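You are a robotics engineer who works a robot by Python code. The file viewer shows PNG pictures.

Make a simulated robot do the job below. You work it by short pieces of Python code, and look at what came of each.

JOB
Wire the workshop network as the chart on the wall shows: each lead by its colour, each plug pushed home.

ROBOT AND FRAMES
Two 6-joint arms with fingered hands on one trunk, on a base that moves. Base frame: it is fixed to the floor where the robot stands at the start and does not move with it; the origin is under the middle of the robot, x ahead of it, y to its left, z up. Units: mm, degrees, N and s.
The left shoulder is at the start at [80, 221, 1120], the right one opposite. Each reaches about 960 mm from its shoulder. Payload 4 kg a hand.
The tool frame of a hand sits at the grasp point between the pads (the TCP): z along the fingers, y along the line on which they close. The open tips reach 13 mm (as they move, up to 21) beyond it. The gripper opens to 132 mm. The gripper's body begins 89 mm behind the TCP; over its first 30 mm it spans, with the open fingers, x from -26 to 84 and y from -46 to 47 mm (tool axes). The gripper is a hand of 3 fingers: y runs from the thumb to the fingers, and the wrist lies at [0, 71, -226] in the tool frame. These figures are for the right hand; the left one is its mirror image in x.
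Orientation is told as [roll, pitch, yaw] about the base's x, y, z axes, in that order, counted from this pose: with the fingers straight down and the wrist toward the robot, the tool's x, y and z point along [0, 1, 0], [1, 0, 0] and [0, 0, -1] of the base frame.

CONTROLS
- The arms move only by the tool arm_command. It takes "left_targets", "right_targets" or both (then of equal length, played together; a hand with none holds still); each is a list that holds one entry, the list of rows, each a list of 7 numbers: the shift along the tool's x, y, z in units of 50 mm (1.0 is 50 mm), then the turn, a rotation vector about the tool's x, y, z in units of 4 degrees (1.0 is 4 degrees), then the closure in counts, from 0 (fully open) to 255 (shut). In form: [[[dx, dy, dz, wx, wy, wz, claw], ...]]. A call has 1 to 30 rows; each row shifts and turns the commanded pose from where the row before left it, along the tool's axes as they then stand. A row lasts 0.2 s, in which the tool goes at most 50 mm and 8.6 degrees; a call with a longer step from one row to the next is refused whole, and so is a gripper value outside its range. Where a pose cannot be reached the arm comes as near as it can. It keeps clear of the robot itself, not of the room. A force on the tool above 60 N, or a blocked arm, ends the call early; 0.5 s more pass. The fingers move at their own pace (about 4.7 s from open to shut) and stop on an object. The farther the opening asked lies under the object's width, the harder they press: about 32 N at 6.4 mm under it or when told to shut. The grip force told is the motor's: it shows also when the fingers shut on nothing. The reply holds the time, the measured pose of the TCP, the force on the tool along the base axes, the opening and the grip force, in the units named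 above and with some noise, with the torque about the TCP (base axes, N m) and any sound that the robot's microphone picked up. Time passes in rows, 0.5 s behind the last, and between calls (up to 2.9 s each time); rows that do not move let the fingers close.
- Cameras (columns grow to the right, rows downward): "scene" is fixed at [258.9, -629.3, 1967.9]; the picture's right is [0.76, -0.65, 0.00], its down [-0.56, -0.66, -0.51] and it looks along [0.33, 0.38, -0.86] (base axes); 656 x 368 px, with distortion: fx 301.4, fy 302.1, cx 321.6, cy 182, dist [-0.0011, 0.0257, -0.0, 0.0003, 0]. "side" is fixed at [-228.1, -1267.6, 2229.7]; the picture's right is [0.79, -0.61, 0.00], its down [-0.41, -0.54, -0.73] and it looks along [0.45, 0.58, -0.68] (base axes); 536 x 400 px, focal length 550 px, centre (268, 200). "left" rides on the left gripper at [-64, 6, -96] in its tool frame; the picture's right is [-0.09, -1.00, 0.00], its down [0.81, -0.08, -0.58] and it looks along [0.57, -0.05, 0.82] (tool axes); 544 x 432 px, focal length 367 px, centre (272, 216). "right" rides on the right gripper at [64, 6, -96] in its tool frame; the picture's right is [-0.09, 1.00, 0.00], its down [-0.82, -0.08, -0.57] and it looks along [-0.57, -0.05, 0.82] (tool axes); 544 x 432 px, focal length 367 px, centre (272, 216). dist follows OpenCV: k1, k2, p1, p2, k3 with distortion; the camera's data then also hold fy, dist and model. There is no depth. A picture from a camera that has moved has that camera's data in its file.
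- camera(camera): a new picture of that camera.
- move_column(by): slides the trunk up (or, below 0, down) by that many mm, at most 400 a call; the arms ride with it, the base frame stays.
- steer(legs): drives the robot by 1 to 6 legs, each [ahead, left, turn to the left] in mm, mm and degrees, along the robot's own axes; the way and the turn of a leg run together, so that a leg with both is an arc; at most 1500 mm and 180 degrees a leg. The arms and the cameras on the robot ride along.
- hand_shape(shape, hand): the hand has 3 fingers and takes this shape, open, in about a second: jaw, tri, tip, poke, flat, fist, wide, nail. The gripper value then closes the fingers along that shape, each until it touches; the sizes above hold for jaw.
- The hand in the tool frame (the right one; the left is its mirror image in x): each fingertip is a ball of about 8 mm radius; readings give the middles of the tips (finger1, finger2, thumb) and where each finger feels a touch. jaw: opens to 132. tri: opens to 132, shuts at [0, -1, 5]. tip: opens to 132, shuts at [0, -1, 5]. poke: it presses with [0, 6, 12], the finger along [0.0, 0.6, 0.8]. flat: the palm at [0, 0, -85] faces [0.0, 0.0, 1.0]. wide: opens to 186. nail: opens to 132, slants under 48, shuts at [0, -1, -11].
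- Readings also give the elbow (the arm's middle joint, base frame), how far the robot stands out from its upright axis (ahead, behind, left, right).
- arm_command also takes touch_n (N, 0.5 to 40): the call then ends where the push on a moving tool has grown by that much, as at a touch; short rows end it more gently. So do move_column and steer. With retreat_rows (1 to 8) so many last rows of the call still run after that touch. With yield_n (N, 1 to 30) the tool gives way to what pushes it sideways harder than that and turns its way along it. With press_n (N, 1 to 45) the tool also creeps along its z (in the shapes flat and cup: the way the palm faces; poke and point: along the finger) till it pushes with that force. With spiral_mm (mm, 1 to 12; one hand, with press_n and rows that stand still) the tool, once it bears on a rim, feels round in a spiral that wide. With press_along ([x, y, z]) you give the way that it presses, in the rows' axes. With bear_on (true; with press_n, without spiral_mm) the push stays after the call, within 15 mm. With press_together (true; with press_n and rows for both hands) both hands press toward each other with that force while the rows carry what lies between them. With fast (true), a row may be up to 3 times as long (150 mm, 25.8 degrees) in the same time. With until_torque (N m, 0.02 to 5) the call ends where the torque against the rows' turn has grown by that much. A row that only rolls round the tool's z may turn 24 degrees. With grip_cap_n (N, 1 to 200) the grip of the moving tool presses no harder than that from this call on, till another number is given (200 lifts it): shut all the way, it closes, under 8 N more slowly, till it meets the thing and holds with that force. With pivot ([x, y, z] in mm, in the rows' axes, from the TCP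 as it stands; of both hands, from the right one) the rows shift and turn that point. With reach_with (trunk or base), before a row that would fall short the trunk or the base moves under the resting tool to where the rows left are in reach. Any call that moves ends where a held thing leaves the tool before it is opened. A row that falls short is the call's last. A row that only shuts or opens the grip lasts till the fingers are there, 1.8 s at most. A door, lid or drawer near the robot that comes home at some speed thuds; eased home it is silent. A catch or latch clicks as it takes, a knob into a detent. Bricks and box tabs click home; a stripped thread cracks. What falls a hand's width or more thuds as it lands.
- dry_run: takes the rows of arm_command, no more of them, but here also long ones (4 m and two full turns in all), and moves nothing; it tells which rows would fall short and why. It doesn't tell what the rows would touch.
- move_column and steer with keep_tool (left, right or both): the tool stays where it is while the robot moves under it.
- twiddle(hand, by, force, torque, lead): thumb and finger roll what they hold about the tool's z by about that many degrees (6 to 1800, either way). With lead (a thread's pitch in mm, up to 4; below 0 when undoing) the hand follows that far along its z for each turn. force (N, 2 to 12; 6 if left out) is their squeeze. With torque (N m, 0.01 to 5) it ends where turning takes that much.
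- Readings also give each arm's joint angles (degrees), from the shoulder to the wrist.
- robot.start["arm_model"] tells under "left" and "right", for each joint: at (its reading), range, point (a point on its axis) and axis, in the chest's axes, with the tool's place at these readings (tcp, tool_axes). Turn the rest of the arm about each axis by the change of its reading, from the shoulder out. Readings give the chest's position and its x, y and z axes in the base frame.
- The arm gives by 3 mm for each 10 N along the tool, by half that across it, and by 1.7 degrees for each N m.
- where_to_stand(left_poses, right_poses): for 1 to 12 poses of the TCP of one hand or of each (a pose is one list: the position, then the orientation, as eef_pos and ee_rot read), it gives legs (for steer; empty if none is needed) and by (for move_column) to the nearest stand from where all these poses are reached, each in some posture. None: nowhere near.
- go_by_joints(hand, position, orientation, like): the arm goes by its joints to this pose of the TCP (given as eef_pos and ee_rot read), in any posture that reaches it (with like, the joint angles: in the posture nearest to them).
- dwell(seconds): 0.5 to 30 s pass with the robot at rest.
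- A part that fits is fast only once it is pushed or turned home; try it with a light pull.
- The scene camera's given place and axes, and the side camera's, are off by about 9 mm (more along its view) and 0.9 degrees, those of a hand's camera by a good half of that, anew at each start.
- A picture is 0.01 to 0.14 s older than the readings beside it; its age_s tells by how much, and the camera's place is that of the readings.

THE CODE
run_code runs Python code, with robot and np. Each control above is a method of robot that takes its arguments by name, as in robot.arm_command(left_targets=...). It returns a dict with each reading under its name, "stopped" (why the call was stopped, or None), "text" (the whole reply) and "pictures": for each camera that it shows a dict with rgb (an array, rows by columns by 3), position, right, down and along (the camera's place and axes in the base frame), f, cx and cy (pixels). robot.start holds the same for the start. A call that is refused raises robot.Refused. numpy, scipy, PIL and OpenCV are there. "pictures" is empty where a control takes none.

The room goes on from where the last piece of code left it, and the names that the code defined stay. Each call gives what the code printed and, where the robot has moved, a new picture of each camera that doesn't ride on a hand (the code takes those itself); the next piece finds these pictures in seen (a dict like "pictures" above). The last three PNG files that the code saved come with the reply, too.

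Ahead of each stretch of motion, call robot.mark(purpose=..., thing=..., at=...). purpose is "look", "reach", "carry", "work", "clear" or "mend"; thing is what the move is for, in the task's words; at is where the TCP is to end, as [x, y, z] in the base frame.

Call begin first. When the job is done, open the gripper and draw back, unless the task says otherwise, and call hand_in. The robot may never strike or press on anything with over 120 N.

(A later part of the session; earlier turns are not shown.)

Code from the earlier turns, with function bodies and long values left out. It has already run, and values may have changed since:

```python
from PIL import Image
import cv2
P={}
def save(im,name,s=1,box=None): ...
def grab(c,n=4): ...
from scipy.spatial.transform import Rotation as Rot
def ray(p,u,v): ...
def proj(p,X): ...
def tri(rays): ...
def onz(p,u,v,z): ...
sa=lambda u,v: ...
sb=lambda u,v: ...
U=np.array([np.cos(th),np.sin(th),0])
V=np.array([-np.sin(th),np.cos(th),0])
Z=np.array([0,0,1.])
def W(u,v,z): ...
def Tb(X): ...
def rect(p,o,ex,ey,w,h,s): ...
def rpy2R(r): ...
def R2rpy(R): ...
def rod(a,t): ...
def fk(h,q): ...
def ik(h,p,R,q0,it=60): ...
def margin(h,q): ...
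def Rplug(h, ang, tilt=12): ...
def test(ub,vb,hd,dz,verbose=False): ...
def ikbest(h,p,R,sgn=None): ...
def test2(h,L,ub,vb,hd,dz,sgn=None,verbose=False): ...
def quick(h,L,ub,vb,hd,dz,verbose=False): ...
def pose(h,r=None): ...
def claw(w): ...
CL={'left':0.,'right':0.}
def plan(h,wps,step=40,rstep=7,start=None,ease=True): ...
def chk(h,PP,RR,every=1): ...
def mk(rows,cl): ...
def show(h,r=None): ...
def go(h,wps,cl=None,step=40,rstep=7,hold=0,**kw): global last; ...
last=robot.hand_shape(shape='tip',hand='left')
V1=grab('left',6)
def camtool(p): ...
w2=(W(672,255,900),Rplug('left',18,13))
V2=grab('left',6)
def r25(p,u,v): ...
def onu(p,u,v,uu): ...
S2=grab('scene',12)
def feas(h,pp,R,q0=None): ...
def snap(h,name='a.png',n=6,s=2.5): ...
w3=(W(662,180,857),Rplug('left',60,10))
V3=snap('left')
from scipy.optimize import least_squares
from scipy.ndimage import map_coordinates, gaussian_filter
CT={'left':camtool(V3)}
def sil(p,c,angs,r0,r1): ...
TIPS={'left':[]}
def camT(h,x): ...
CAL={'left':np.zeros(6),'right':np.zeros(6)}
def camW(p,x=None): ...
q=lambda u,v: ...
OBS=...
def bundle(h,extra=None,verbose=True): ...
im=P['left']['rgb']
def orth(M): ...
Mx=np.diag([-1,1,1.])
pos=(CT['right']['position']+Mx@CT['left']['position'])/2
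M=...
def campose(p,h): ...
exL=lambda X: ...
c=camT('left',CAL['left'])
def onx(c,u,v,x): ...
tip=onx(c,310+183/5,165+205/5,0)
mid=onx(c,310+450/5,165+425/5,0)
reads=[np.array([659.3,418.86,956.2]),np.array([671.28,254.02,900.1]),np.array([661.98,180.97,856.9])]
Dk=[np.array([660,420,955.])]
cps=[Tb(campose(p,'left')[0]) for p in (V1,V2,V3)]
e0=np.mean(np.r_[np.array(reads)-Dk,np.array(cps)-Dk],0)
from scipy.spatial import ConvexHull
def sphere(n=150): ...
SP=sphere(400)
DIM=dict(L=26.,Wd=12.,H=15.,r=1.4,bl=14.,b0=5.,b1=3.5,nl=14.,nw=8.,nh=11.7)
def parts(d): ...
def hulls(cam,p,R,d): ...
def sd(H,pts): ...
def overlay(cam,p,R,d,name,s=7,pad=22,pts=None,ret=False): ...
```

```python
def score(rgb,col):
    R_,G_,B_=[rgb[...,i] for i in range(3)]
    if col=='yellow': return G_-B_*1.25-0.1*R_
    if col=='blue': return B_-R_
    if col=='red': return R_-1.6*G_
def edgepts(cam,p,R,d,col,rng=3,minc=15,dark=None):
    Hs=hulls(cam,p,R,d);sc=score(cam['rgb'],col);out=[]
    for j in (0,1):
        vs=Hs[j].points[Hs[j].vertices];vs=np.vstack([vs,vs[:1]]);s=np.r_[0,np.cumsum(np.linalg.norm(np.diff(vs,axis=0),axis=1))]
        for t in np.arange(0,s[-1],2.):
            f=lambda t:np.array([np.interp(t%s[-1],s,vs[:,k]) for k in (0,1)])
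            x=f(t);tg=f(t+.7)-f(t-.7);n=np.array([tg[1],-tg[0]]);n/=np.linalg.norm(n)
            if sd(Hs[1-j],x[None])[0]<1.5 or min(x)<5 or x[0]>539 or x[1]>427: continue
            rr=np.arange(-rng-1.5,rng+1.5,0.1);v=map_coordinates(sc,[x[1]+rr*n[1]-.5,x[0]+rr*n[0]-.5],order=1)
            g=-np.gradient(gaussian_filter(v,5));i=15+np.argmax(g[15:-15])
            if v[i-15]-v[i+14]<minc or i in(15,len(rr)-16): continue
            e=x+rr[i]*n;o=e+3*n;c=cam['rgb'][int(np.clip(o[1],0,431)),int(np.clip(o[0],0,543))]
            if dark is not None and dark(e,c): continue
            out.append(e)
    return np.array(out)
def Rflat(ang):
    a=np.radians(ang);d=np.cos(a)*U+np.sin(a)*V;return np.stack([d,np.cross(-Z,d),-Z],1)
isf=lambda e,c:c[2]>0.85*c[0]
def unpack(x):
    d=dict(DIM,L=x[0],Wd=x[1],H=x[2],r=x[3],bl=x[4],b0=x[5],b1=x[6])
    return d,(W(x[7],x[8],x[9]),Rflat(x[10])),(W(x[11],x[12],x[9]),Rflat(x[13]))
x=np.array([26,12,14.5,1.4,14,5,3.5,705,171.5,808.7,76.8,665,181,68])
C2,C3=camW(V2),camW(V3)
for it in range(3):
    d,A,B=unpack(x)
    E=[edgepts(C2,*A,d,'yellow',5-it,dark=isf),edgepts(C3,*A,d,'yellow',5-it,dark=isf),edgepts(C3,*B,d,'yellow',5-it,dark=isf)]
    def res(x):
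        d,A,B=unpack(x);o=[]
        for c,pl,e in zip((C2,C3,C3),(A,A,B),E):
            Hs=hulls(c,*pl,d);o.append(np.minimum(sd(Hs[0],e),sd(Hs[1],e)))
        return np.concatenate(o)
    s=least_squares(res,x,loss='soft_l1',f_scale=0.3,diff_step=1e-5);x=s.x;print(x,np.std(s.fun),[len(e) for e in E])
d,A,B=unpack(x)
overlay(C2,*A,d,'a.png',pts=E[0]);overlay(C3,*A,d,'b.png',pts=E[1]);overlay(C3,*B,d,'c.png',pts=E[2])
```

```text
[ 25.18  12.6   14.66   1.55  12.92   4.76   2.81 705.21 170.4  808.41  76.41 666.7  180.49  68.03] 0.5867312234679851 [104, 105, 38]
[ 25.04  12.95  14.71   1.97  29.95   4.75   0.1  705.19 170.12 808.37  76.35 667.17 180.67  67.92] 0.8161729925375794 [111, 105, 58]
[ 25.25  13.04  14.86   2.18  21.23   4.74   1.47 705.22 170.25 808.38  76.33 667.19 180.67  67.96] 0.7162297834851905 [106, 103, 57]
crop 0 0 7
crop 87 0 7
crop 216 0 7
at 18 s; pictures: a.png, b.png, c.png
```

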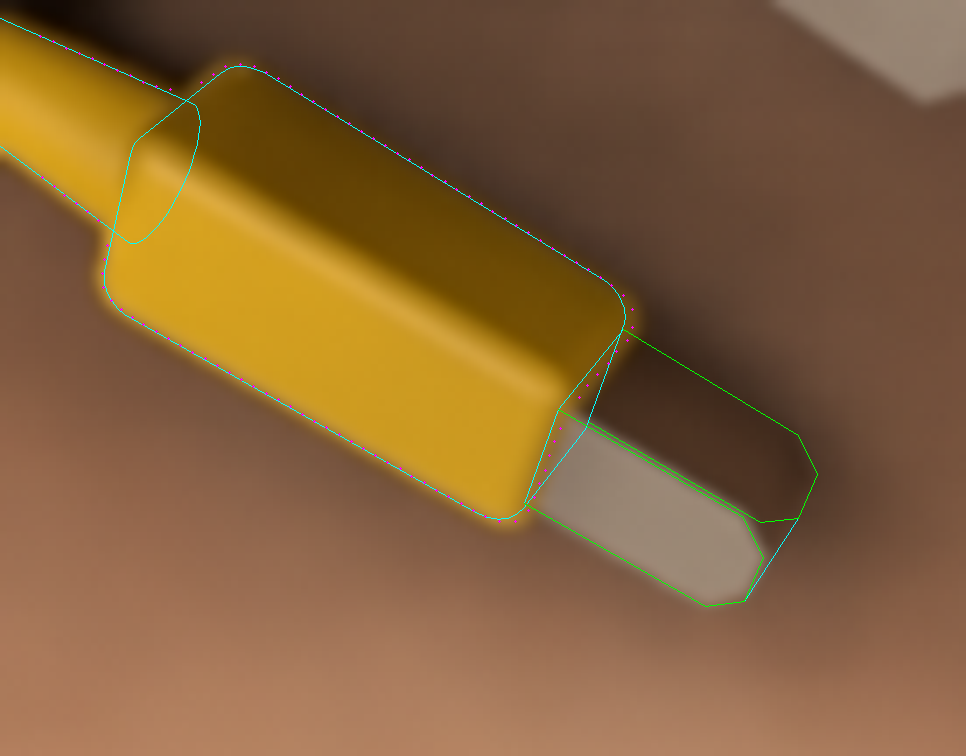

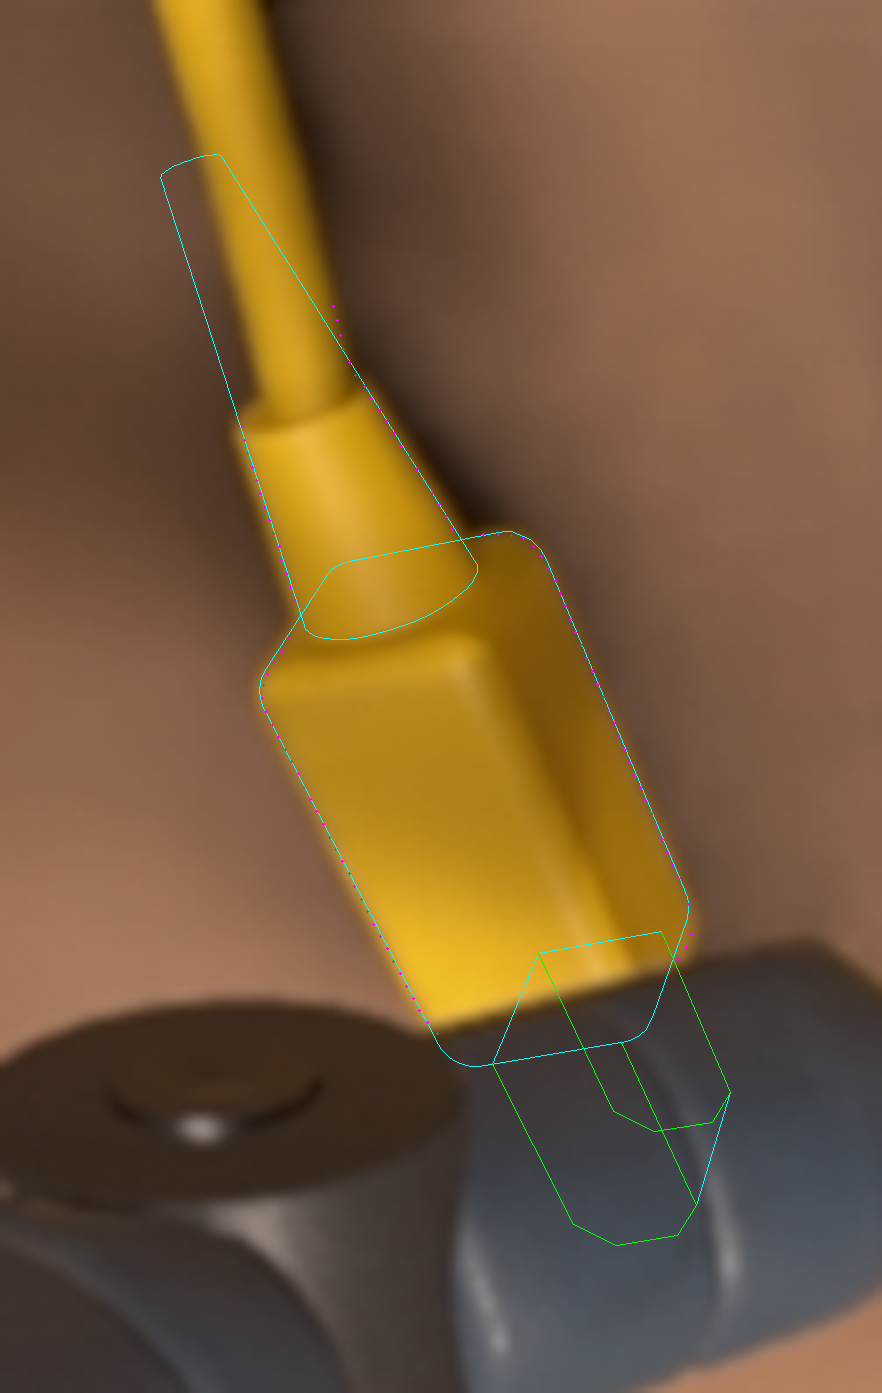

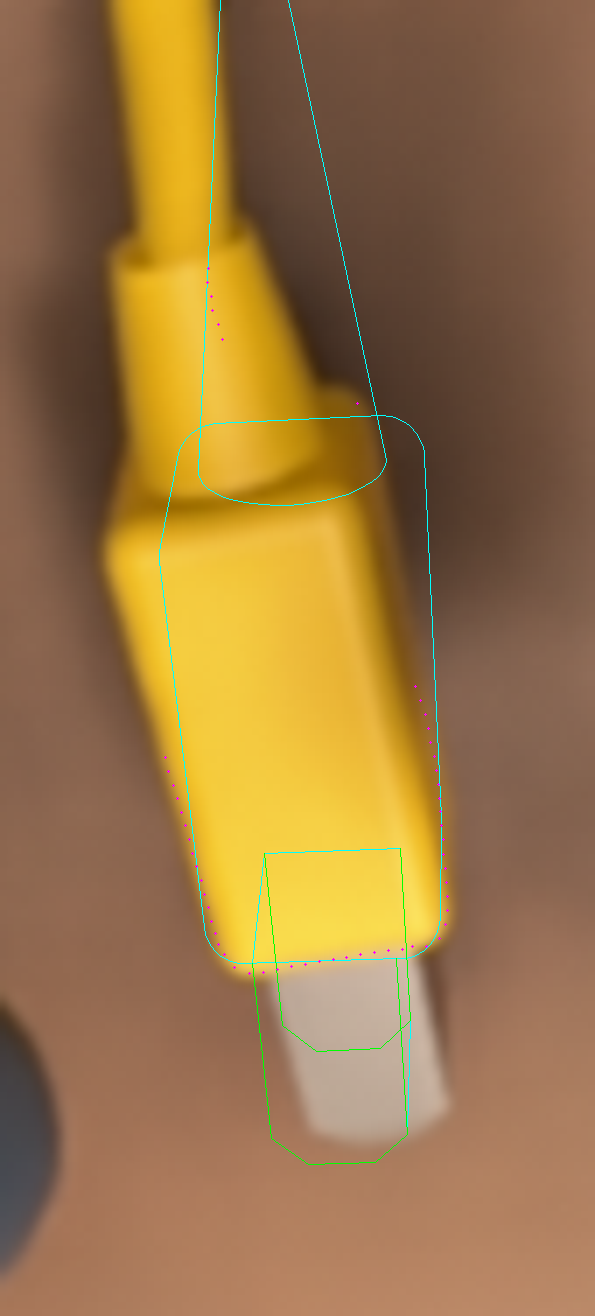

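```python
x=np.array([26,12.3,14.5,1.4,12,4.75,3.0,705.3,170.7,808.5,76.4,667.3,180.7,76])
for it in range(3):
    d,A,B=unpack(x)
    E=[edgepts(C2,*A,d,'yellow',3,dark=isf),edgepts(C3,*A,d,'yellow',3,dark=isf),edgepts(C3,*B,d,'yellow',3,dark=isf)]
    E[0]=E[0][sd(hulls(C2,*A,d)[2],E[0])>1.5]
    x0=x.copy()
    s=least_squares(lambda dx:np.r_[res(x0+dx),(x0[4]+dx[4]-12)*10],np.zeros(14),loss='soft_l1',f_scale=0.3);x=x0+s.x;print(x,np.std(s.fun),[len(e) for e in E])
d,A,B=unpack(x)
overlay(C2,*A,d,'a.png',pts=E[0]);overlay(C3,*B,d,'c.png',pts=E[2])
Rx=lambda a:rod([1,0,0],np.radians(a));Ry=lambda a:rod([0,1,0],np.radians(a));Rz=lambda a:rod([0,0,1],np.radians(a))
def Gmat(h,tau,dl,psi):
    G=Rz(psi)@Ry(tau)@Rx(dl)
    return G if h=='left' else np.diag([1,-1,1.])@G@np.diag([-1,1,1.])
def Rins(h): return np.stack([U,Z,-V],1) if h=='left' else np.stack([U,-Z,V],1)
G=Gmat('left',8,5,4)
for z in (815,835,850,865): print(z,feas('left',(700,152,z),Rflat(76.4)@G),feas('left',(662,162,z),Rflat(76.4)@G))
for v in (268,435):
  for u in (770,810): print(feas('left',(u,v,853),Rins('left')@G,[0,20,0,60,-60,-60,0]))
for v in (202,70,-155,-340):
  for u in (770,810): print(feas('right',(u,v,853),Rins('right')@Gmat('right',8,5,4),[0,20,0,60,60,-60,0]))
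```

```text
[ 25.82  12.5   15.34   1.94  12.     4.82   2.85 705.32 170.87 808.39  76.42 666.46 180.61  76.06] 0.5373716045026442 [94, 102, 121]
[ 25.91  12.55  15.42   2.03  12.01   4.81   2.85 705.37 170.92 808.33  76.41 666.48 180.68  76.06] 0.5441011167788493 [94, 101, 124]
[ 25.88  12.54  15.37   2.01  12.01   4.82   2.85 705.35 170.91 808.36  76.41 666.47 180.67  76.05] 0.5420560306503086 [94, 102, 124]
crop 0 0 7
crop 209 3 7
815 (array([-30.,  31.,   0.,  22.,   3., -98.,  15.]), np.float64(0.041)) (array([ -32.,   23.,    0.,   35.,    4., -103.,   16.]), np.float64(0.0))
835 (array([ -30.,   31.,    0.,   25.,    3., -101.,   15.]), np.float64(0.0)) (array([ -32.,   19.,    0.,   45.,    5., -109.,   17.]), np.float64(0.0))
850 (array([ -30.,   26.,    0.,   36.,    4., -107.,   16.]), np.float64(0.0)) (array([ -32.,   17.,    0.,   51.,    5., -113.,   17.]), np.float64(0.0))
865 (array([ -30.,   24.,    0.,   43.,    4., -112.,   16.]), np.float64(0.0)) (array([ -32.,   15.,    0.,   56.,    5., -115.,   18.]), np.float64(0.032))
(array([  21.,   31.,    0.,    3.,   54.,  -57., -144.]), np.float64(0.116))
(array([  19.,   34.,    0.,    2.,   52.,  -56., -140.]), np.float64(0.175))
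(array([  40.,   35.,    0.,    4.,   38.,  -69., -146.]), np.float64(0.274))
(array([  37.,   38.,    0.,    2.,   39.,  -67., -144.]), np.float64(0.329))
(array([ -13.,   30.,    0.,    2.,   79.,  -38., -137.]), np.float64(0.083))
(array([ -12.,   22.,    0.,   25.,   59.,  -42., -114.]), np.float64(0.142))
(array([   7.,   29.,    0.,    2.,   65.,  -49., -142.]), np.float64(0.07))
(array([   6.,   21.,    0.,   25.,   54.,  -55., -124.]), np.float64(0.125))
(array([  36.,   23.,    0.,   27.,   39.,  -75., -138.]), np.float64(0.204))
(array([  33.,   26.,    0.,   25.,   39.,  -74., -135.]), np.float64(0.267))
(array([  51.,   31.,    0.,   25.,   29.,  -86., -144.]), np.float64(0.468))
(array([  48.,   39.,    0.,   11.,   32.,  -74., -144.]), np.float64(0.487))
at 18 s; pictures: a.png, c.png
```

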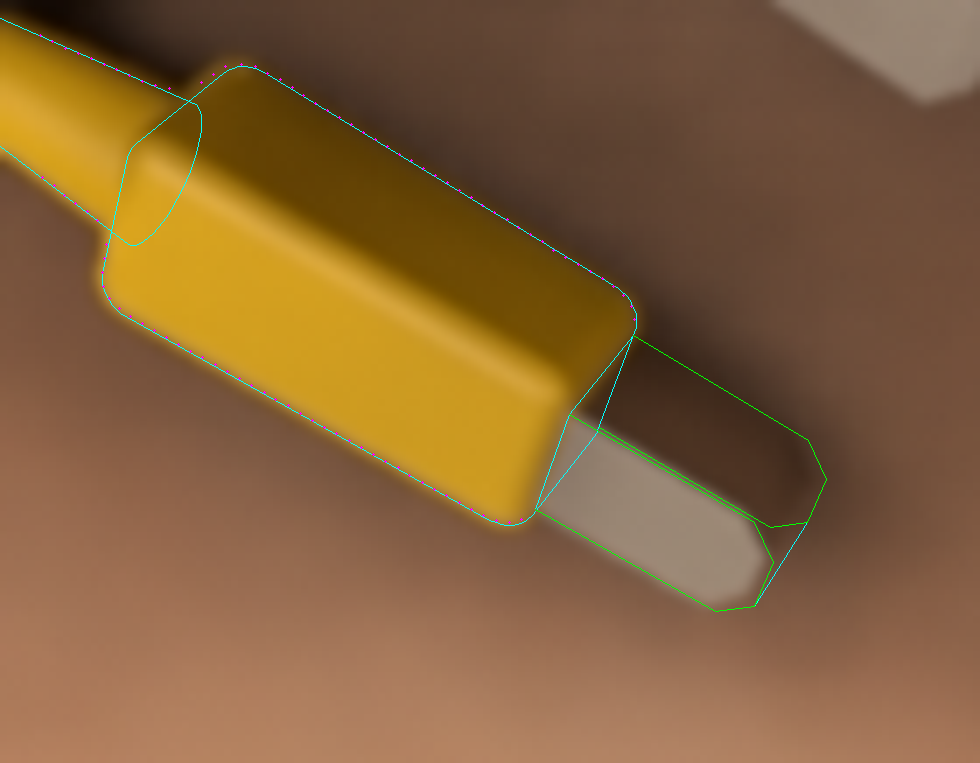

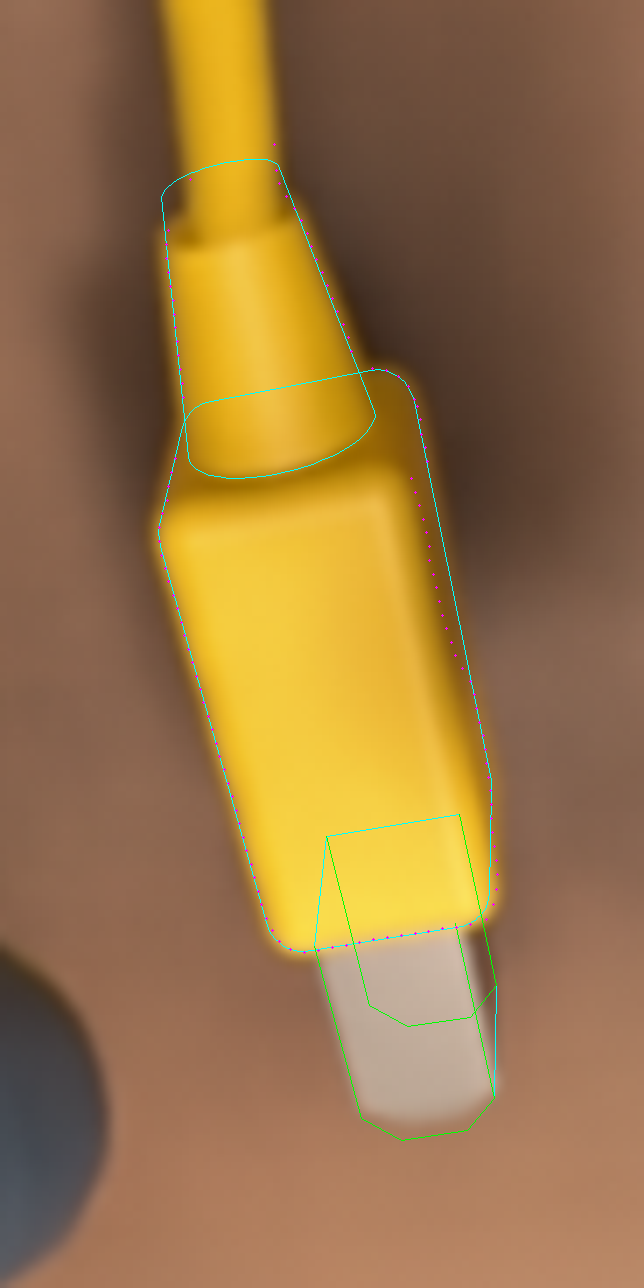

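```python
DIM=dict(L=25.9,Wd=12.45,H=15.25,r=1.8,bl=10.,b0=4.8,b1=3.2,nl=13.,nw=8.,nh=11.5)
def tipsT(h,w=12.4):
    s=1 if h=='left' else -1
    return np.array([[-12.2*s,w/2+7.9,4.9],[12.2*s,w/2+7.9,4.9],[0,-w/2-8.9,4.2]])
def grasp(h,pl,tau=8,dl=6,psi=4,back=19.5,low=8.3):
    G=Gmat(h,tau,dl,psi);t=tipsT(h)@G.T
    o=np.array([-back-t[2,0],-(t[1,1]+t[2,1])/2,DIM['H']/2-low-t[0,2]])
    return pl[0]+pl[1]@o,pl[1]@G,t+o
gp,gR,tt=grasp('left',A);print(Tb(gp),tt)
# dead-reckoned commanded pose
CMD={'left':(V3['pose'][0].copy(),V3['pose'][1].copy())}
def meas(h):
    p=robot.camera(camera=h)['pictures'][h];a=campose(p,h);b=pose(h)
    return (a[0]+b[0])/2,orth(a[1]+b[1])
def go(h,wps,cl=None,step=40,rstep=7,hold=0,**kw):
    global last
    rows,PP,RR=plan(h,wps,step,rstep,start=CMD[h])
    if hold: rows=np.vstack([rows,np.zeros((hold,6))])
    if cl is not None: CL[h]=cl
    for i in range(0,len(rows),30):
        last=robot.arm_command(**{h+'_targets':mk(rows[i:i+30],CL[h])},**kw)
        if last['stopped']:break
    m=meas(h)
    CMD[h]=m if last['stopped'] else (PP[-1],RR[-1])
    show(h);print('   meas-cmd',Tb(m[0]-PP[-1]),Tb(np.degrees(Rot.from_matrix(m[1]@RR[-1].T).as_rotvec())));return last
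def snap(h,name='a.png',n=6,s=2.5,free=True):
    p=grab(h,n);m=meas(h);p['pose']=((m[0]+CMD[h][0])/2 if free else m[0],m[1]);p['tips']=last[h+'_fingertips'];p['h']=h
    if name: save(p['rgb'],name,s)
    return p
def column(by,h,**kw):
    global last
    last=robot.move_column(by=by,**kw);m=meas(h)
    p=CMD[h][0]+(0 if kw.get('keep_tool') else by*Z)
    show(h);print('   meas-cmd',Tb(m[0]-p),last['trunk travel left (down, up)']);CMD[h]=((p+m[0])/2,CMD[h][1])
wp=[(gp+44*Z,gR)]
rows,PP,RR=plan('left',wp,15,4,start=CMD['left']);chk('left',PP,RR);print(robot.dry_run(left_targets=mk(rows,200))['text'])
```

```text
[700.92 150.44 817.02] [[-33.05  13.2   -0.68]
 [ -8.95  14.89  -4.07]
 [-19.5  -14.89  -6.08]]
0 [662. 181. 857.] [ -34.    9.    0.   64.   -6. -114.    7.] 0.0
1 [667. 177. 858.] [ -33.   11.    0.   61.   -5. -114.    8.] 0.0
2 [676. 170. 859.] [ -32.   15.    0.   56.   -2. -114.   10.] 0.0
3 [687. 161. 860.] [ -32.   19.    0.   49.    0. -113.   13.] 0.0
4 [696. 154. 861.] [ -31.   23.    0.   43.    3. -112.   15.] 0.0
5 [701. 150. 861.] [ -30.   26.    0.   38.    4. -110.   16.] 0.0
every row is in reach
left fingertips at the last pose, as now bent (base frame): [[727.0, -71.0, 853.0], [740.0, -51.0, 856.0], [694.0, -36.0, 861.0]]
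at 18 s; pictures: scene, side
```

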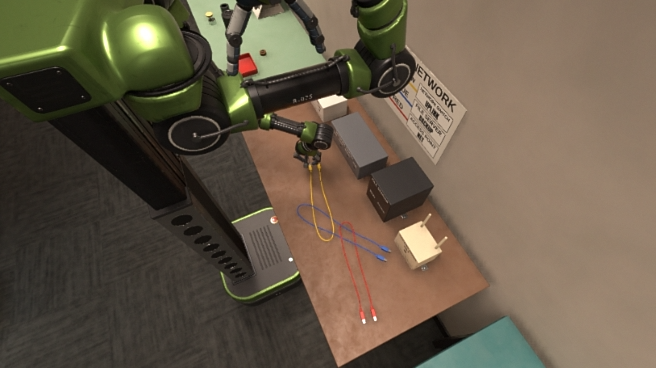

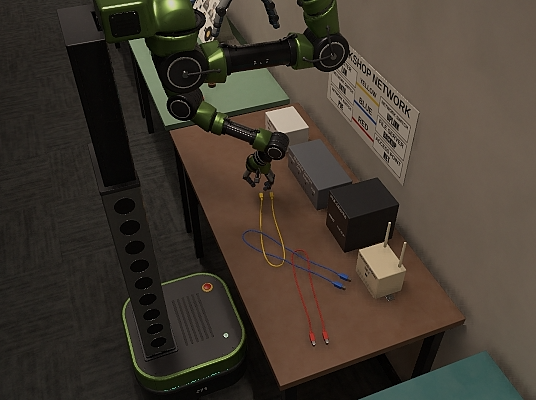

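```python
robot.mark(purpose='reach',thing='yellow lead, first plug',at=list(gp))
go('left',wp,cl=claw(25),step=15,rstep=4)
column(-26,'left')
V4=snap('left')
def fitplug(cams,pl,col,dof='xyzrpw',rngs=(6,4,3),prior=None,dark=isf,verbose=True):
    p0,R0_=pl;idx=['xyzrpw'.index(c) for c in dof];x=np.zeros(len(idx))
    def un(x):
        f=np.zeros(6);f[idx]=x;R=R0_@Rot.from_rotvec(np.radians(f[3:])).as_matrix();c=np.array([-13.,0,0])
        return p0+R0_@(f[:3]+c)-R@c,R
    for rg in rngs:
        E=[]
        for c in cams:
            e=edgepts(c,*un(x),DIM,col,rg,dark=dark)
            pp,RR_=un(x)
            if (c['position']-pp)@RR_[:,0]>0: e=e[sd(hulls(c,pp,RR_,DIM)[2],e)>1.5]
            E.append(e)
        def res(x):
            o=[]
            for c,e in zip(cams,E):
                Hs=hulls(c,*un(x),DIM);o.append(np.minimum(sd(Hs[0],e),sd(Hs[1],e)))
            o.append(x*(0.01 if prior is None else np.array(prior)))
            return np.concatenate(o)
        s=least_squares(res,x,loss='soft_l1',f_scale=0.3);x=s.x
    if verbose: print('fit',dof,x,'res %.2f'%np.median(abs(s.fun)),[len(e) for e in E])
    return un(x),E
def pinfo(pl):
    a=Tb(pl[1][:,0]);print('plug front',Tb(pl[0]),'ang %.1f pitch %.1f roll %.1f'%(np.degrees(np.arctan2(a[1],a[0])),np.degrees(np.arcsin(a[2])),np.degrees(np.arctan2(pl[1][2,1],-pl[1][2,2]))))
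C4=camW(V4)
A2,E=fitplug([C4],A,'yellow','xyzw');pinfo(A2)
A1,E=fitplug([C4],A,'yellow','xyw');pinfo(A1);overlay(C4,*A1,DIM,'b.png',pts=E[0])
```

```text
t 20.1 stop None | uvz [699.64 150.   863.  ] ang 72.2 tilt 7.9 roll -6.1 F [-0.18 -0.47 -0.5 ] w 26.2 g 0.0
   meas-cmd [-0.9   0.29  1.99] [-0.06  0.2  -0.18]
t 21.2 stop None | uvz [699.15 148.82 836.7 ] ang 72.2 tilt 7.9 roll -6.1 F [-0.61  0.66 -0.2 ] w 26.2 g 0.1
   meas-cmd [-2.09 -0.84  1.55] [-806.0, 34.0]
fit xyzw [-1.01 -0.64 -0.65 -0.12] res 0.21 [115]
plug front [704.47 170.08 809.01] ang 76.5 pitch 0.0 roll 0.0
fit xyw [-0.45 -0.68 -0.13] res 0.29 [115]
plug front [704.56 170.64 808.36] ang 76.5 pitch 0.0 roll 0.0
crop 223 94 7
at 21 s; pictures: scene, side, a.png, b.png
```

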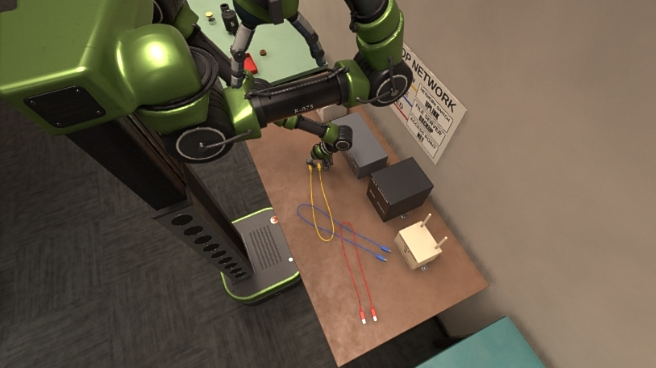

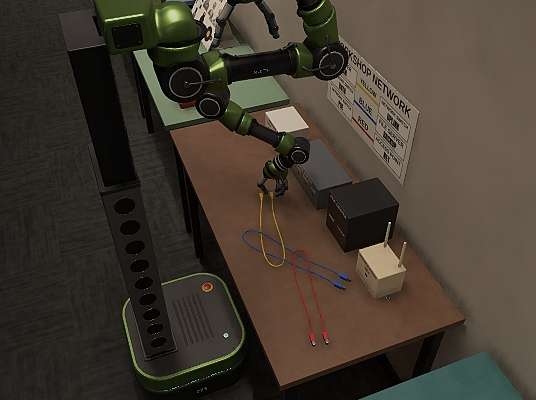

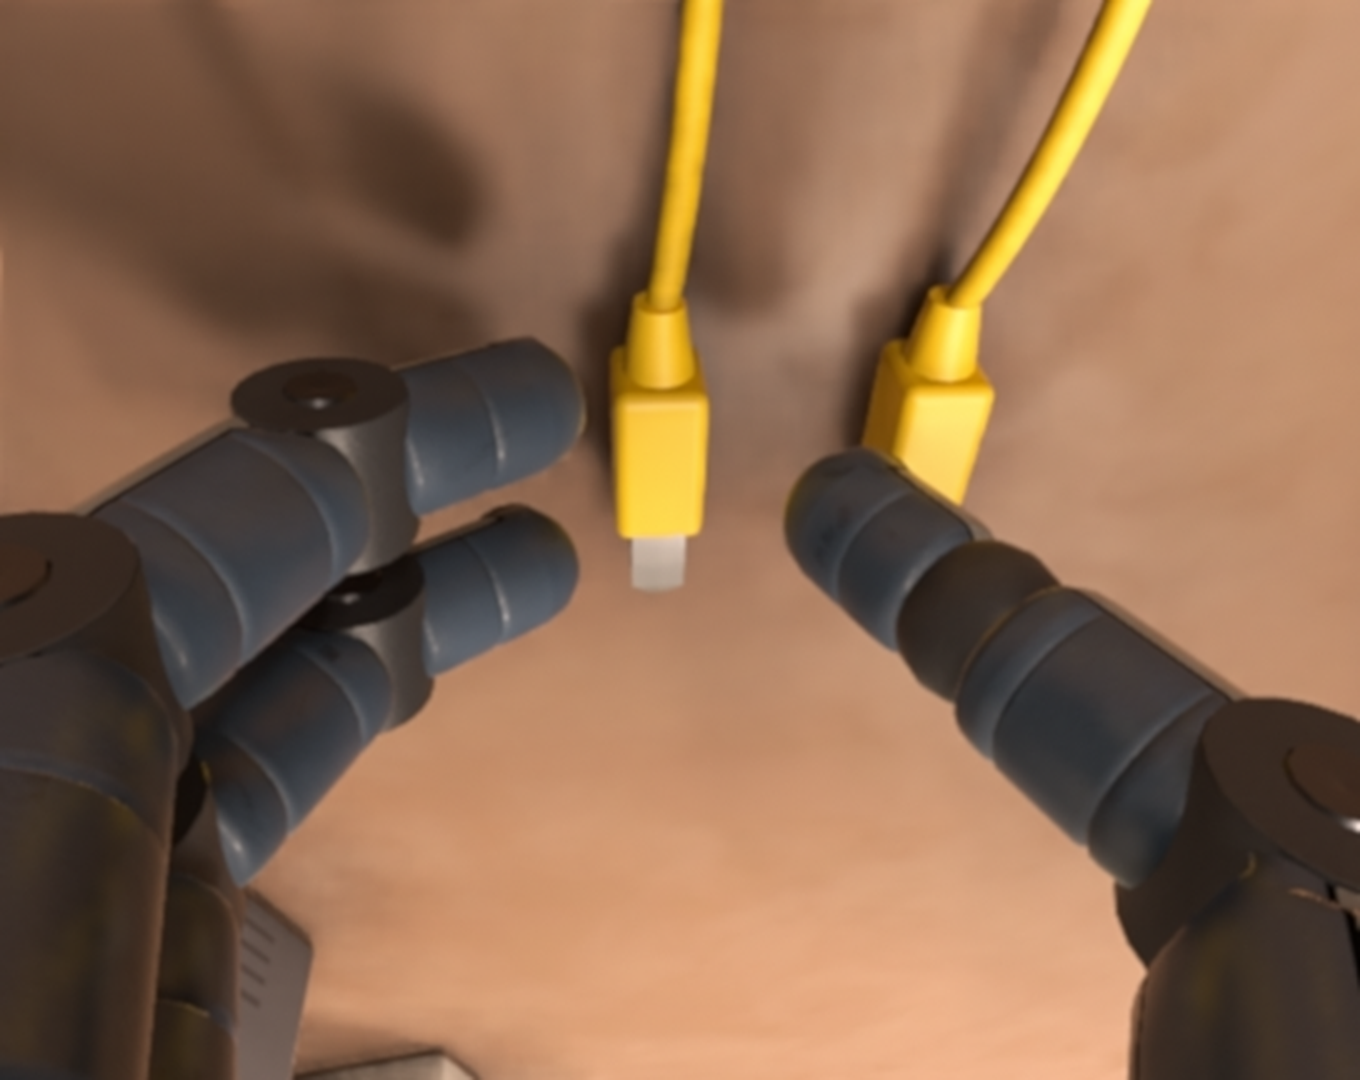

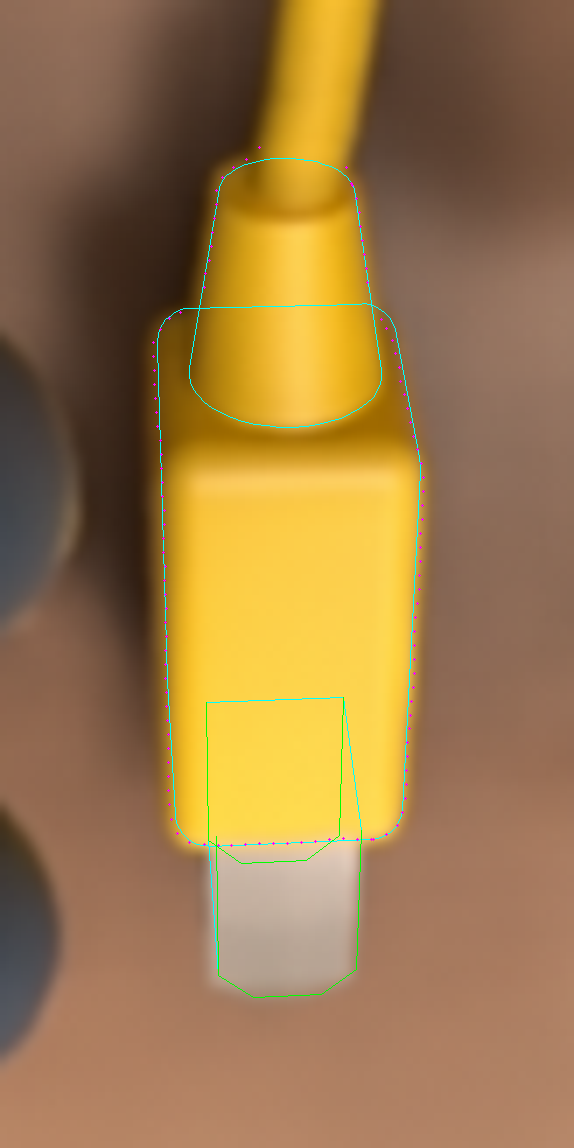

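```python
def rel(h,ds,cl=None,hold=0,**kw):
    "rows of pure shifts, given in the base frame"
    global last
    R=CMD[h][1];rows=np.array([np.r_[R.T@d/50,0,0,0] for d in ds]+[np.zeros(6)]*hold)
    c=CL[h] if cl is None else cl
    last=robot.arm_command(**{h+'_targets':mk(rows,c)},**kw);CL[h]=float(np.ravel(c)[-1])
    m=meas(h);p=CMD[h][0]+(np.sum(ds,0) if len(ds) else 0)
    show(h);print('   meas-cmd',Tb(m[0]-p))
    CMD[h]=(m[0],R) if (last['stopped'] or 'press_n' in kw or 'yield_n' in kw) else (p,R)
    return last
gp,gR,tt=grasp('left',A1);dd=gp-V4['pose'][0];print(Tb(dd))
d1=dd+2.5*Z
rel('left',[d1*f for f in (.27,.27,.23,.15,.08)]+[-0.6*Z]*9,touch_n=2)
print(last['text'])
V5=snap('left',free=False);C5=camW(V5)
A2,E=fitplug([C5],A1,'yellow','xyzw');pinfo(A2)
```

```text
[  0.82   0.36 -19.16]
t 23.8 stop stopped in row 11 (left hand): the force on the tool changed by as much as was asked; the commanded pose now lies on the row's line, as far along as the tool got | uvz [701.52 150.34 817.7 ] ang 72.2 tilt 7.7 roll -5.9 F [-0.11 -0.34  1.4 ] w 25.7 g 0.0
   meas-cmd [ 0.66 -0.35  4.36]
time: 23.8
left_eef_pos: [715.7, -50.1, 817.7]
left_ee_rot: [7.7, 5.9, -33.1]
left_contact_force: [-0.2, -0.3, 1.4]
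left_wrist_torque: [-0.03, -0.01, 0.04]
left_width: 25.7
left_gripper_force: 0.0
left_shape: tip
left_fingertips: [[-11.4, 19.9, 4.6], [12.6, 19.7, 4.5], [0.0, -21.2, 3.6]]
left_touch: [[-15.5, 19.7, 14.1], -, -]
left_joint angles: [-30.7, 29.2, 0.0, 29.4, 3.8, -104.9, 15.3]
left_elbow: [589.0, 70.7, 1242.4]
right_eef_pos: [476.6, -254.3, 1615.0]
right_ee_rot: [0.0, 0.2, -15.8]
right_contact_force: [0.0, -0.3, -0.3]
right_wrist_torque: [0.0, -0.01, -0.01]
right_width: 131.9
right_gripper_force: 0.1
right_shape: jaw
right_fingertips: [[12.2, 74.7, 4.8], [-12.3, 74.2, 4.4], [0.3, -74.3, 4.3]]
right_joint angles: [2.8, 80.4, 0.0, 130.2, 1.9, 109.5, -1.4]
right_elbow: [674.8, -316.4, 1525.9]
left joints allow a turn about the tool's z of: [190.0, -160.0]
trunk travel left (down, up): [-806.0, 34.0]
robot x, y, heading: [300.4, 41.0, -15.5]
stands out: [570.0, 290.0, 318.0, 297.0]
chest position: [304.2, 34.8, 1553.8]
chest axes: [[0.9622, -0.2724, -0.0027], [0.2724, 0.9622, 0.0006], [0.0024, -0.0013, 1.0]]
stopped in row 11 (left hand): the force on the tool changed by as much as was asked; the commanded pose now lies on the row's line, as far along as the tool got
fit xyzw [ 0.03 -0.12 -0.69 -0.14] res 0.30 [124]
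plug front [704.42 170.7  809.05] ang 76.7 pitch 0.0 roll 0.0
at 24 s; pictures: scene, side, a.png
```

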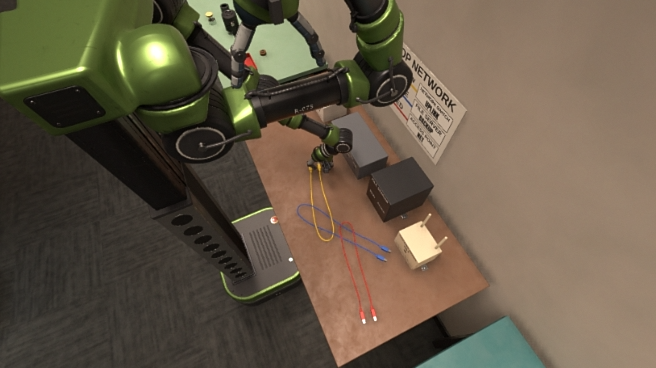

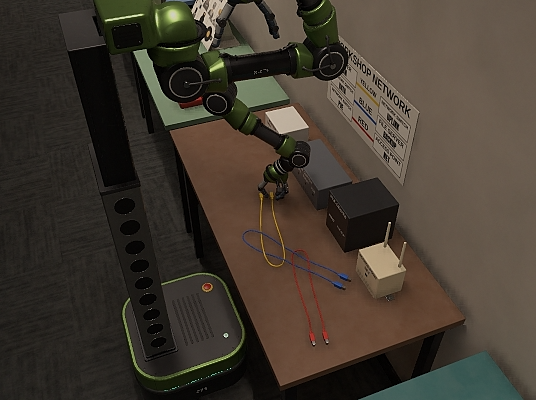

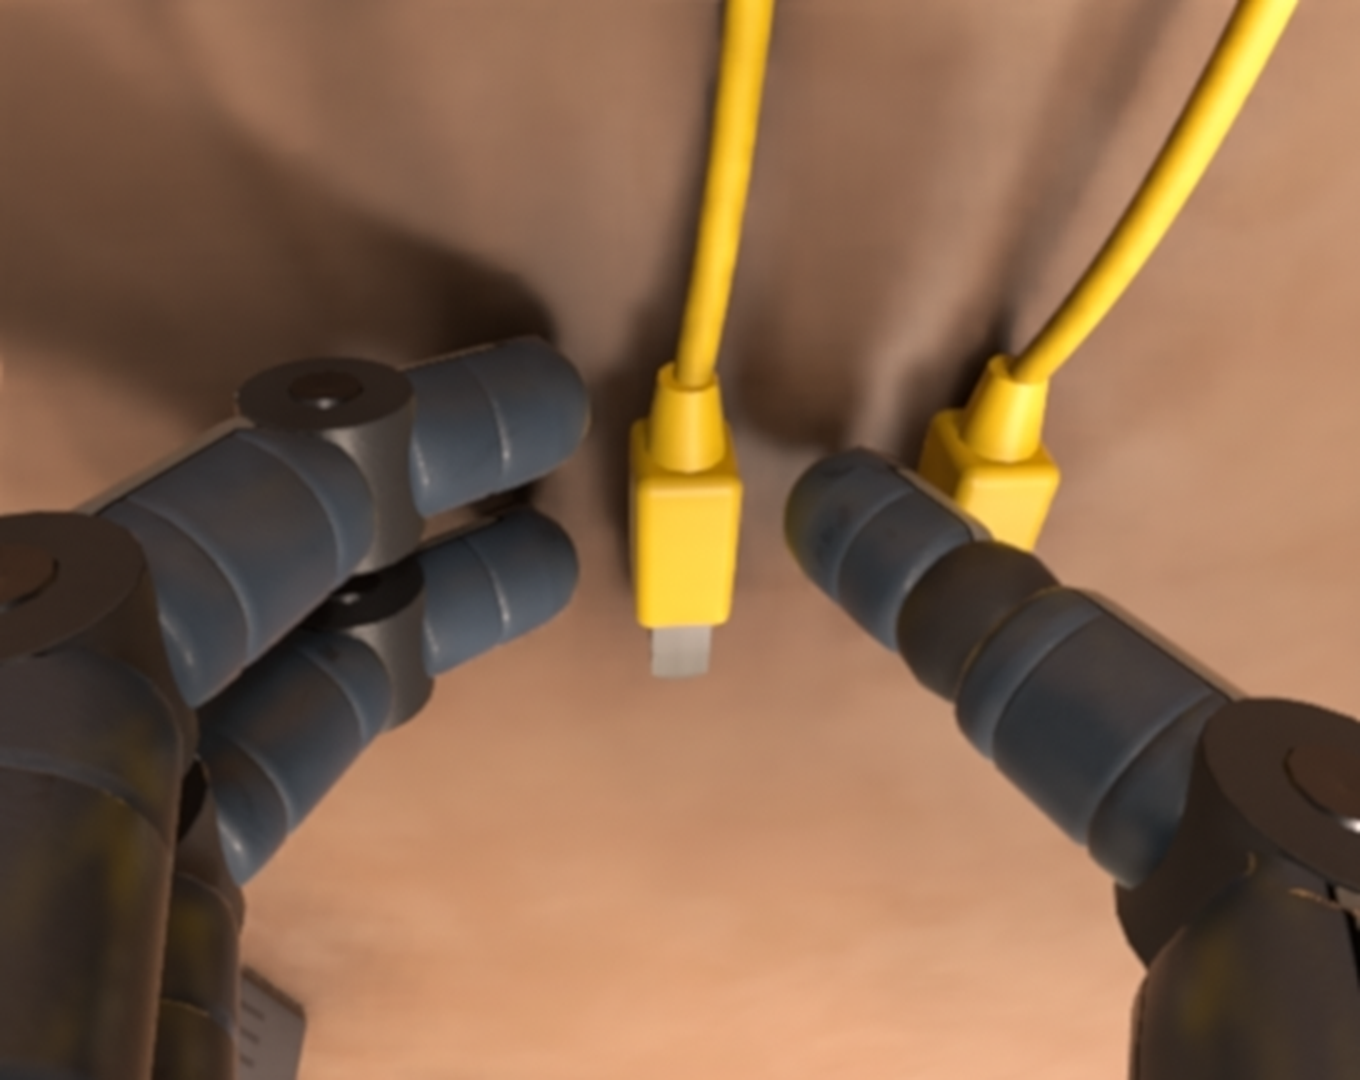

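```python
def inhand(h,p,pl,col,name='b.png',dof='xyzrpw',prior=None,rngs=(7,4,3)):
    c=camT(h,CAL[h]);c['rgb']=p['rgb']
    g,E=fitplug([c],pl,col,dof,rngs=rngs,prior=prior)
    G=g[1].T if h=='left' else np.diag([1,-1,1.])@g[1].T@np.diag([-1,1,1.])
    print('in hand: front',g[0],'psi,tau,delta',Rot.from_matrix(G).as_euler('ZYX',degrees=True),'\ntips in plug frame',((np.array(p['tips'])-g[0])@g[1]).round(1).tolist())
    if name: overlay(c,*g,DIM,name,pts=E[0])
    return g
def totool(ps,pl): return ps[1].T@(pl[0]-ps[0]),ps[1].T@pl[1]
def toworld(ps,g): return ps[0]+ps[1]@g[0],ps[1]@g[1]
rel('left',[],cl=255,hold=2,grip_cap_n=15)
print(last['left_fingertips'],last.get('left_touch'))
V6=snap('left',free=False)
g=inhand('left',V6,totool(V5['pose'],A2),'yellow')
```

```text
t 25.9 stop None | uvz [699.08 150.88 819.3 ] ang 72.2 tilt 7.7 roll -6.0 F [0.6  0.07 0.7 ] w 7.3 g 15.2
   meas-cmd [-1.11  1.34  0.25]
[[-11.6, 11.3, 4.8], [12.9, 12.6, 6.5], [-0.1, -11.2, 2.6]] [[-11.3, 6.2, 7.1], [10.7, 6.8, 5.2], [-0.6, -4.6, 3.7]]
fit xyzrpw [-1.42  1.47 -1.81  9.03  1.07 -0.62] res 0.30 [86]
in hand: front [18.2  -0.93  9.66] psi,tau,delta [ 3.85  7.33 -3.17] 
tips in plug frame [[-31.0, 9.9, -1.7], [-6.6, 12.9, -3.2], [-18.2, -11.9, -4.1]]
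crop 225 121 7
at 29 s; pictures: scene, side, a.png, b.png
```

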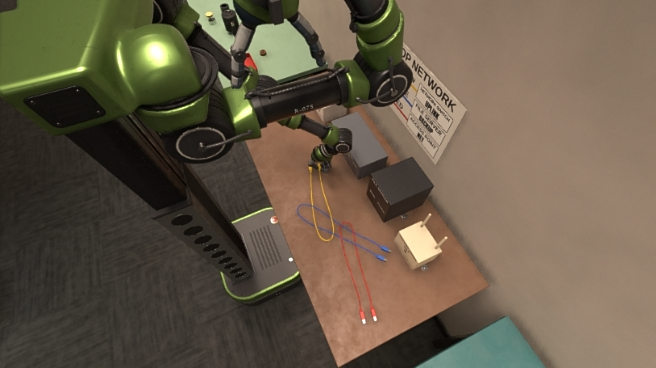

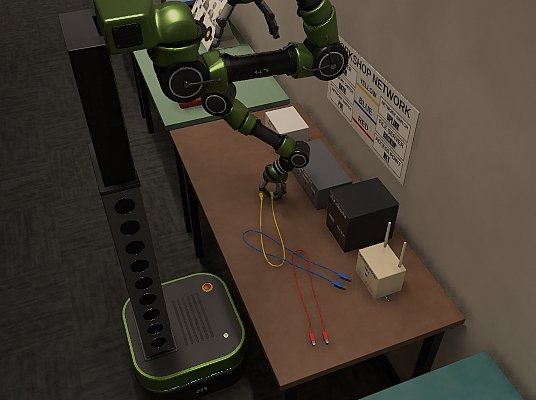

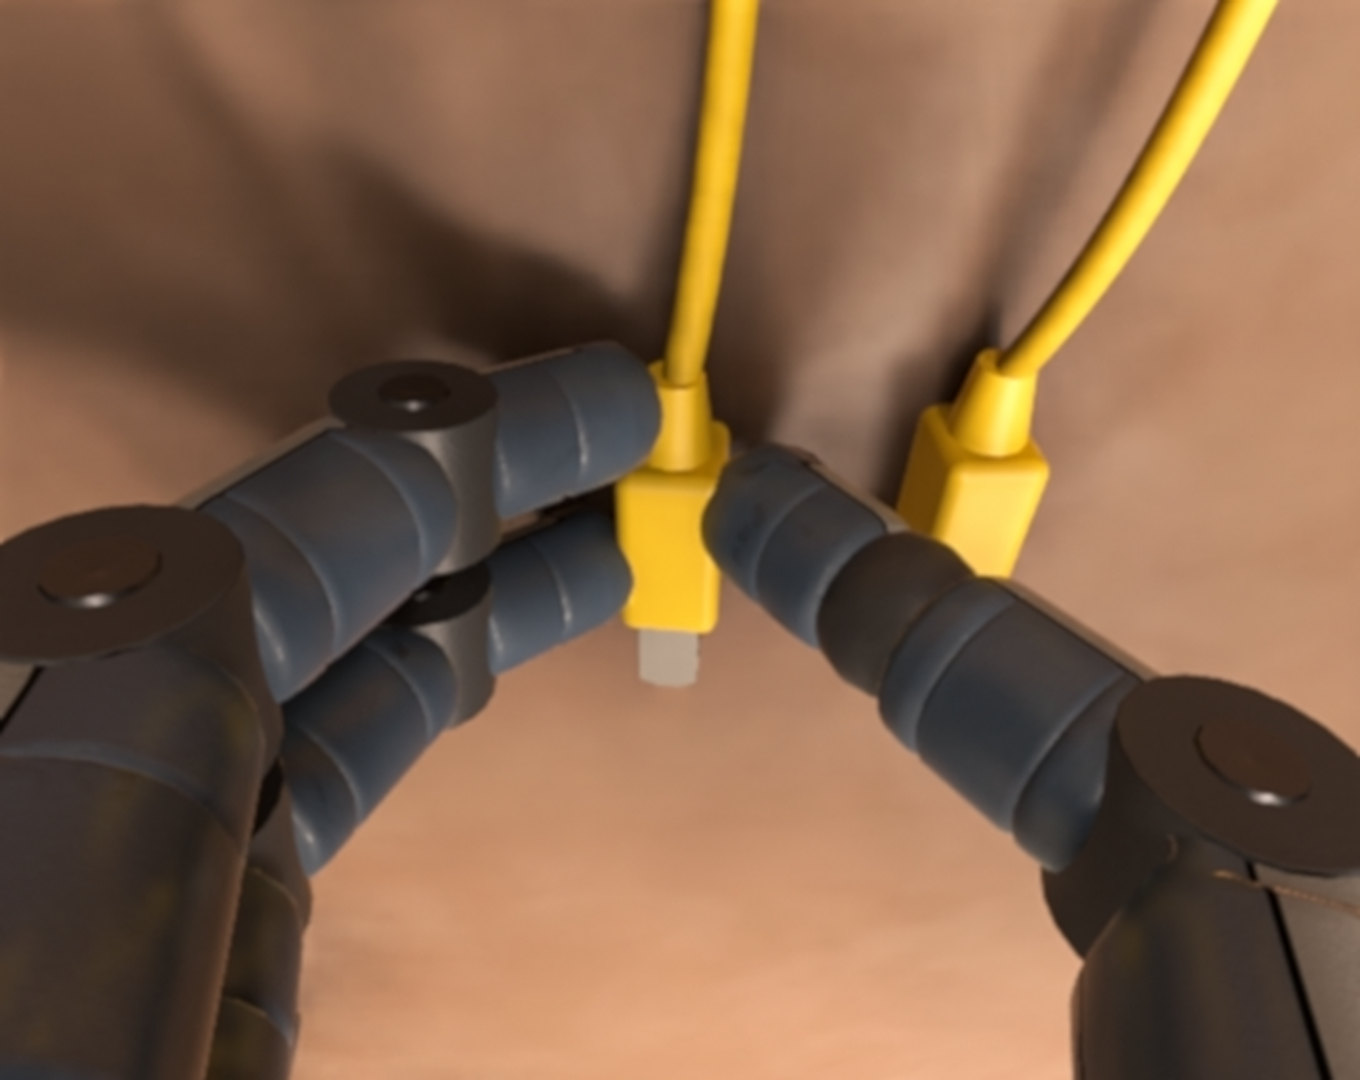

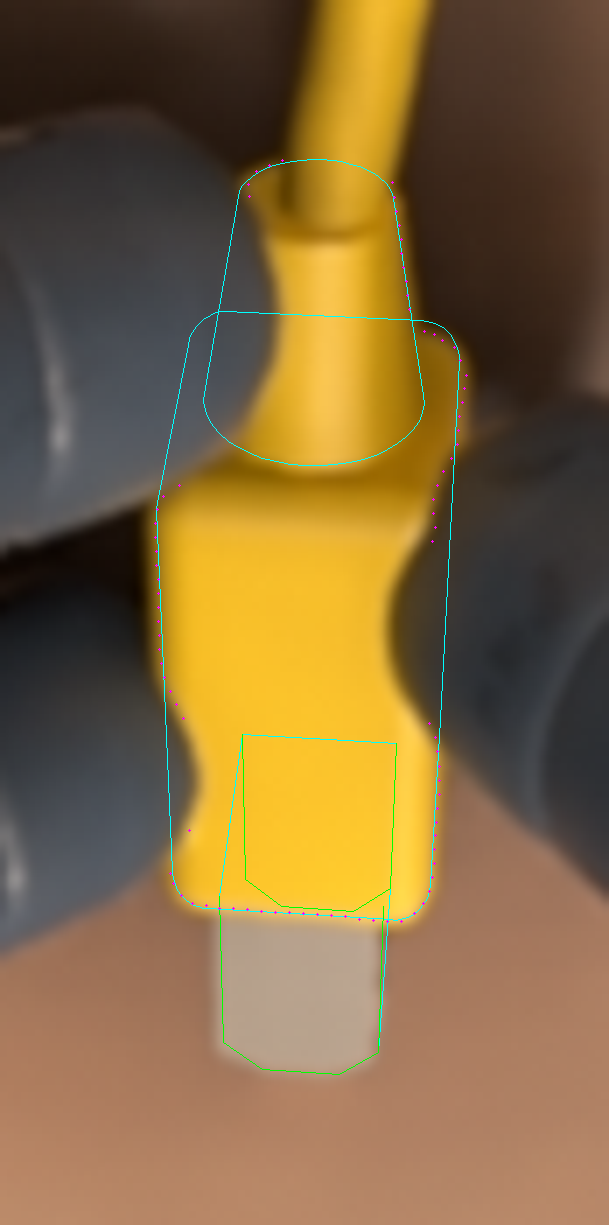

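```python
def ontop(h,pl,w=26,tau=4,dl=7,psi=6,x=-10,s0=3,gap=2.5,r=8.7):
    G=Gmat(h,tau,dl,psi);t=tipsT(h,w)@G.T
    o=np.array([x,DIM['Wd']/2-s0,-(DIM['H']/2+r+gap)])-t[1]
    return pl[0]+pl[1]@o,pl[1]@G,t+o
tp,tR,tt=ontop('left',A2);print(Tb(tp),tt)
robot.mark(purpose='work',thing='yellow lead, first plug: tip it flat',at=list(tp))
rel('left',[],cl=claw(25),hold=1)
p0=CMD['left'][0];up=np.r_[p0[:2],tp[2]-2]
go('left',[(up+0.15*(tp-up),CMD['left'][1]),(tp,tR)],step=8)
V7=snap('left');C7=camW(V7);print(last['left_fingertips'],last.get('left_touch'))
A3,E=fitplug([C7],A2,'yellow','xyzw');pinfo(A3)
A3,E=fitplug([C7],A2,'yellow','xyw');pinfo(A3)
def tipsin(p,pl): return ((p['pose'][0]+np.array(p['tips'])@p['pose'][1].T-pl[0])@pl[1]).round(1)
print(tipsin(V7,A3))
```

```text
[682.04 154.92 834.42] [[-34.21   0.68 -17.12]
 [-10.     3.23 -18.82]
 [-18.08 -40.25 -23.87]]
t 29.9 stop None | uvz [698.73 150.99 819.3 ] ang 72.0 tilt 7.9 roll -6.2 F [-0.36 -0.21  0.6 ] w 25.5 g 0.1
   meas-cmd [-1.36  1.42  0.25]
t 32.0 stop None | uvz [681.77 155.67 835.  ] ang 70.6 tilt 4.0 roll -6.9 F [-0.69  0.22  0.4 ] w 24.9 g 0.0
   meas-cmd [-0.08  1.16  0.64] [-0.   -0.06 -0.06]
[[-11.9, 21.6, 5.9], [12.1, 20.5, 5.1], [-0.1, -21.4, 4.1]] None
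fit xyzw [-0.35  0.36 -1.96 -1.16] res 0.24 [43]
plug front [704.43 170.34 811.01] ang 77.8 pitch 0.0 roll 0.0
fit xyw [ 0.52  0.51 -1.47] res 0.30 [43]
plug front [704.7  171.17 809.05] ang 78.2 pitch 0.0 roll 0.0
[[-33.9   0.1 -16.4]
 [-10.1   2.2 -19. ]
 [-17.1 -40.6 -24.2]]
at 32 s; pictures: scene, side, a.png
```

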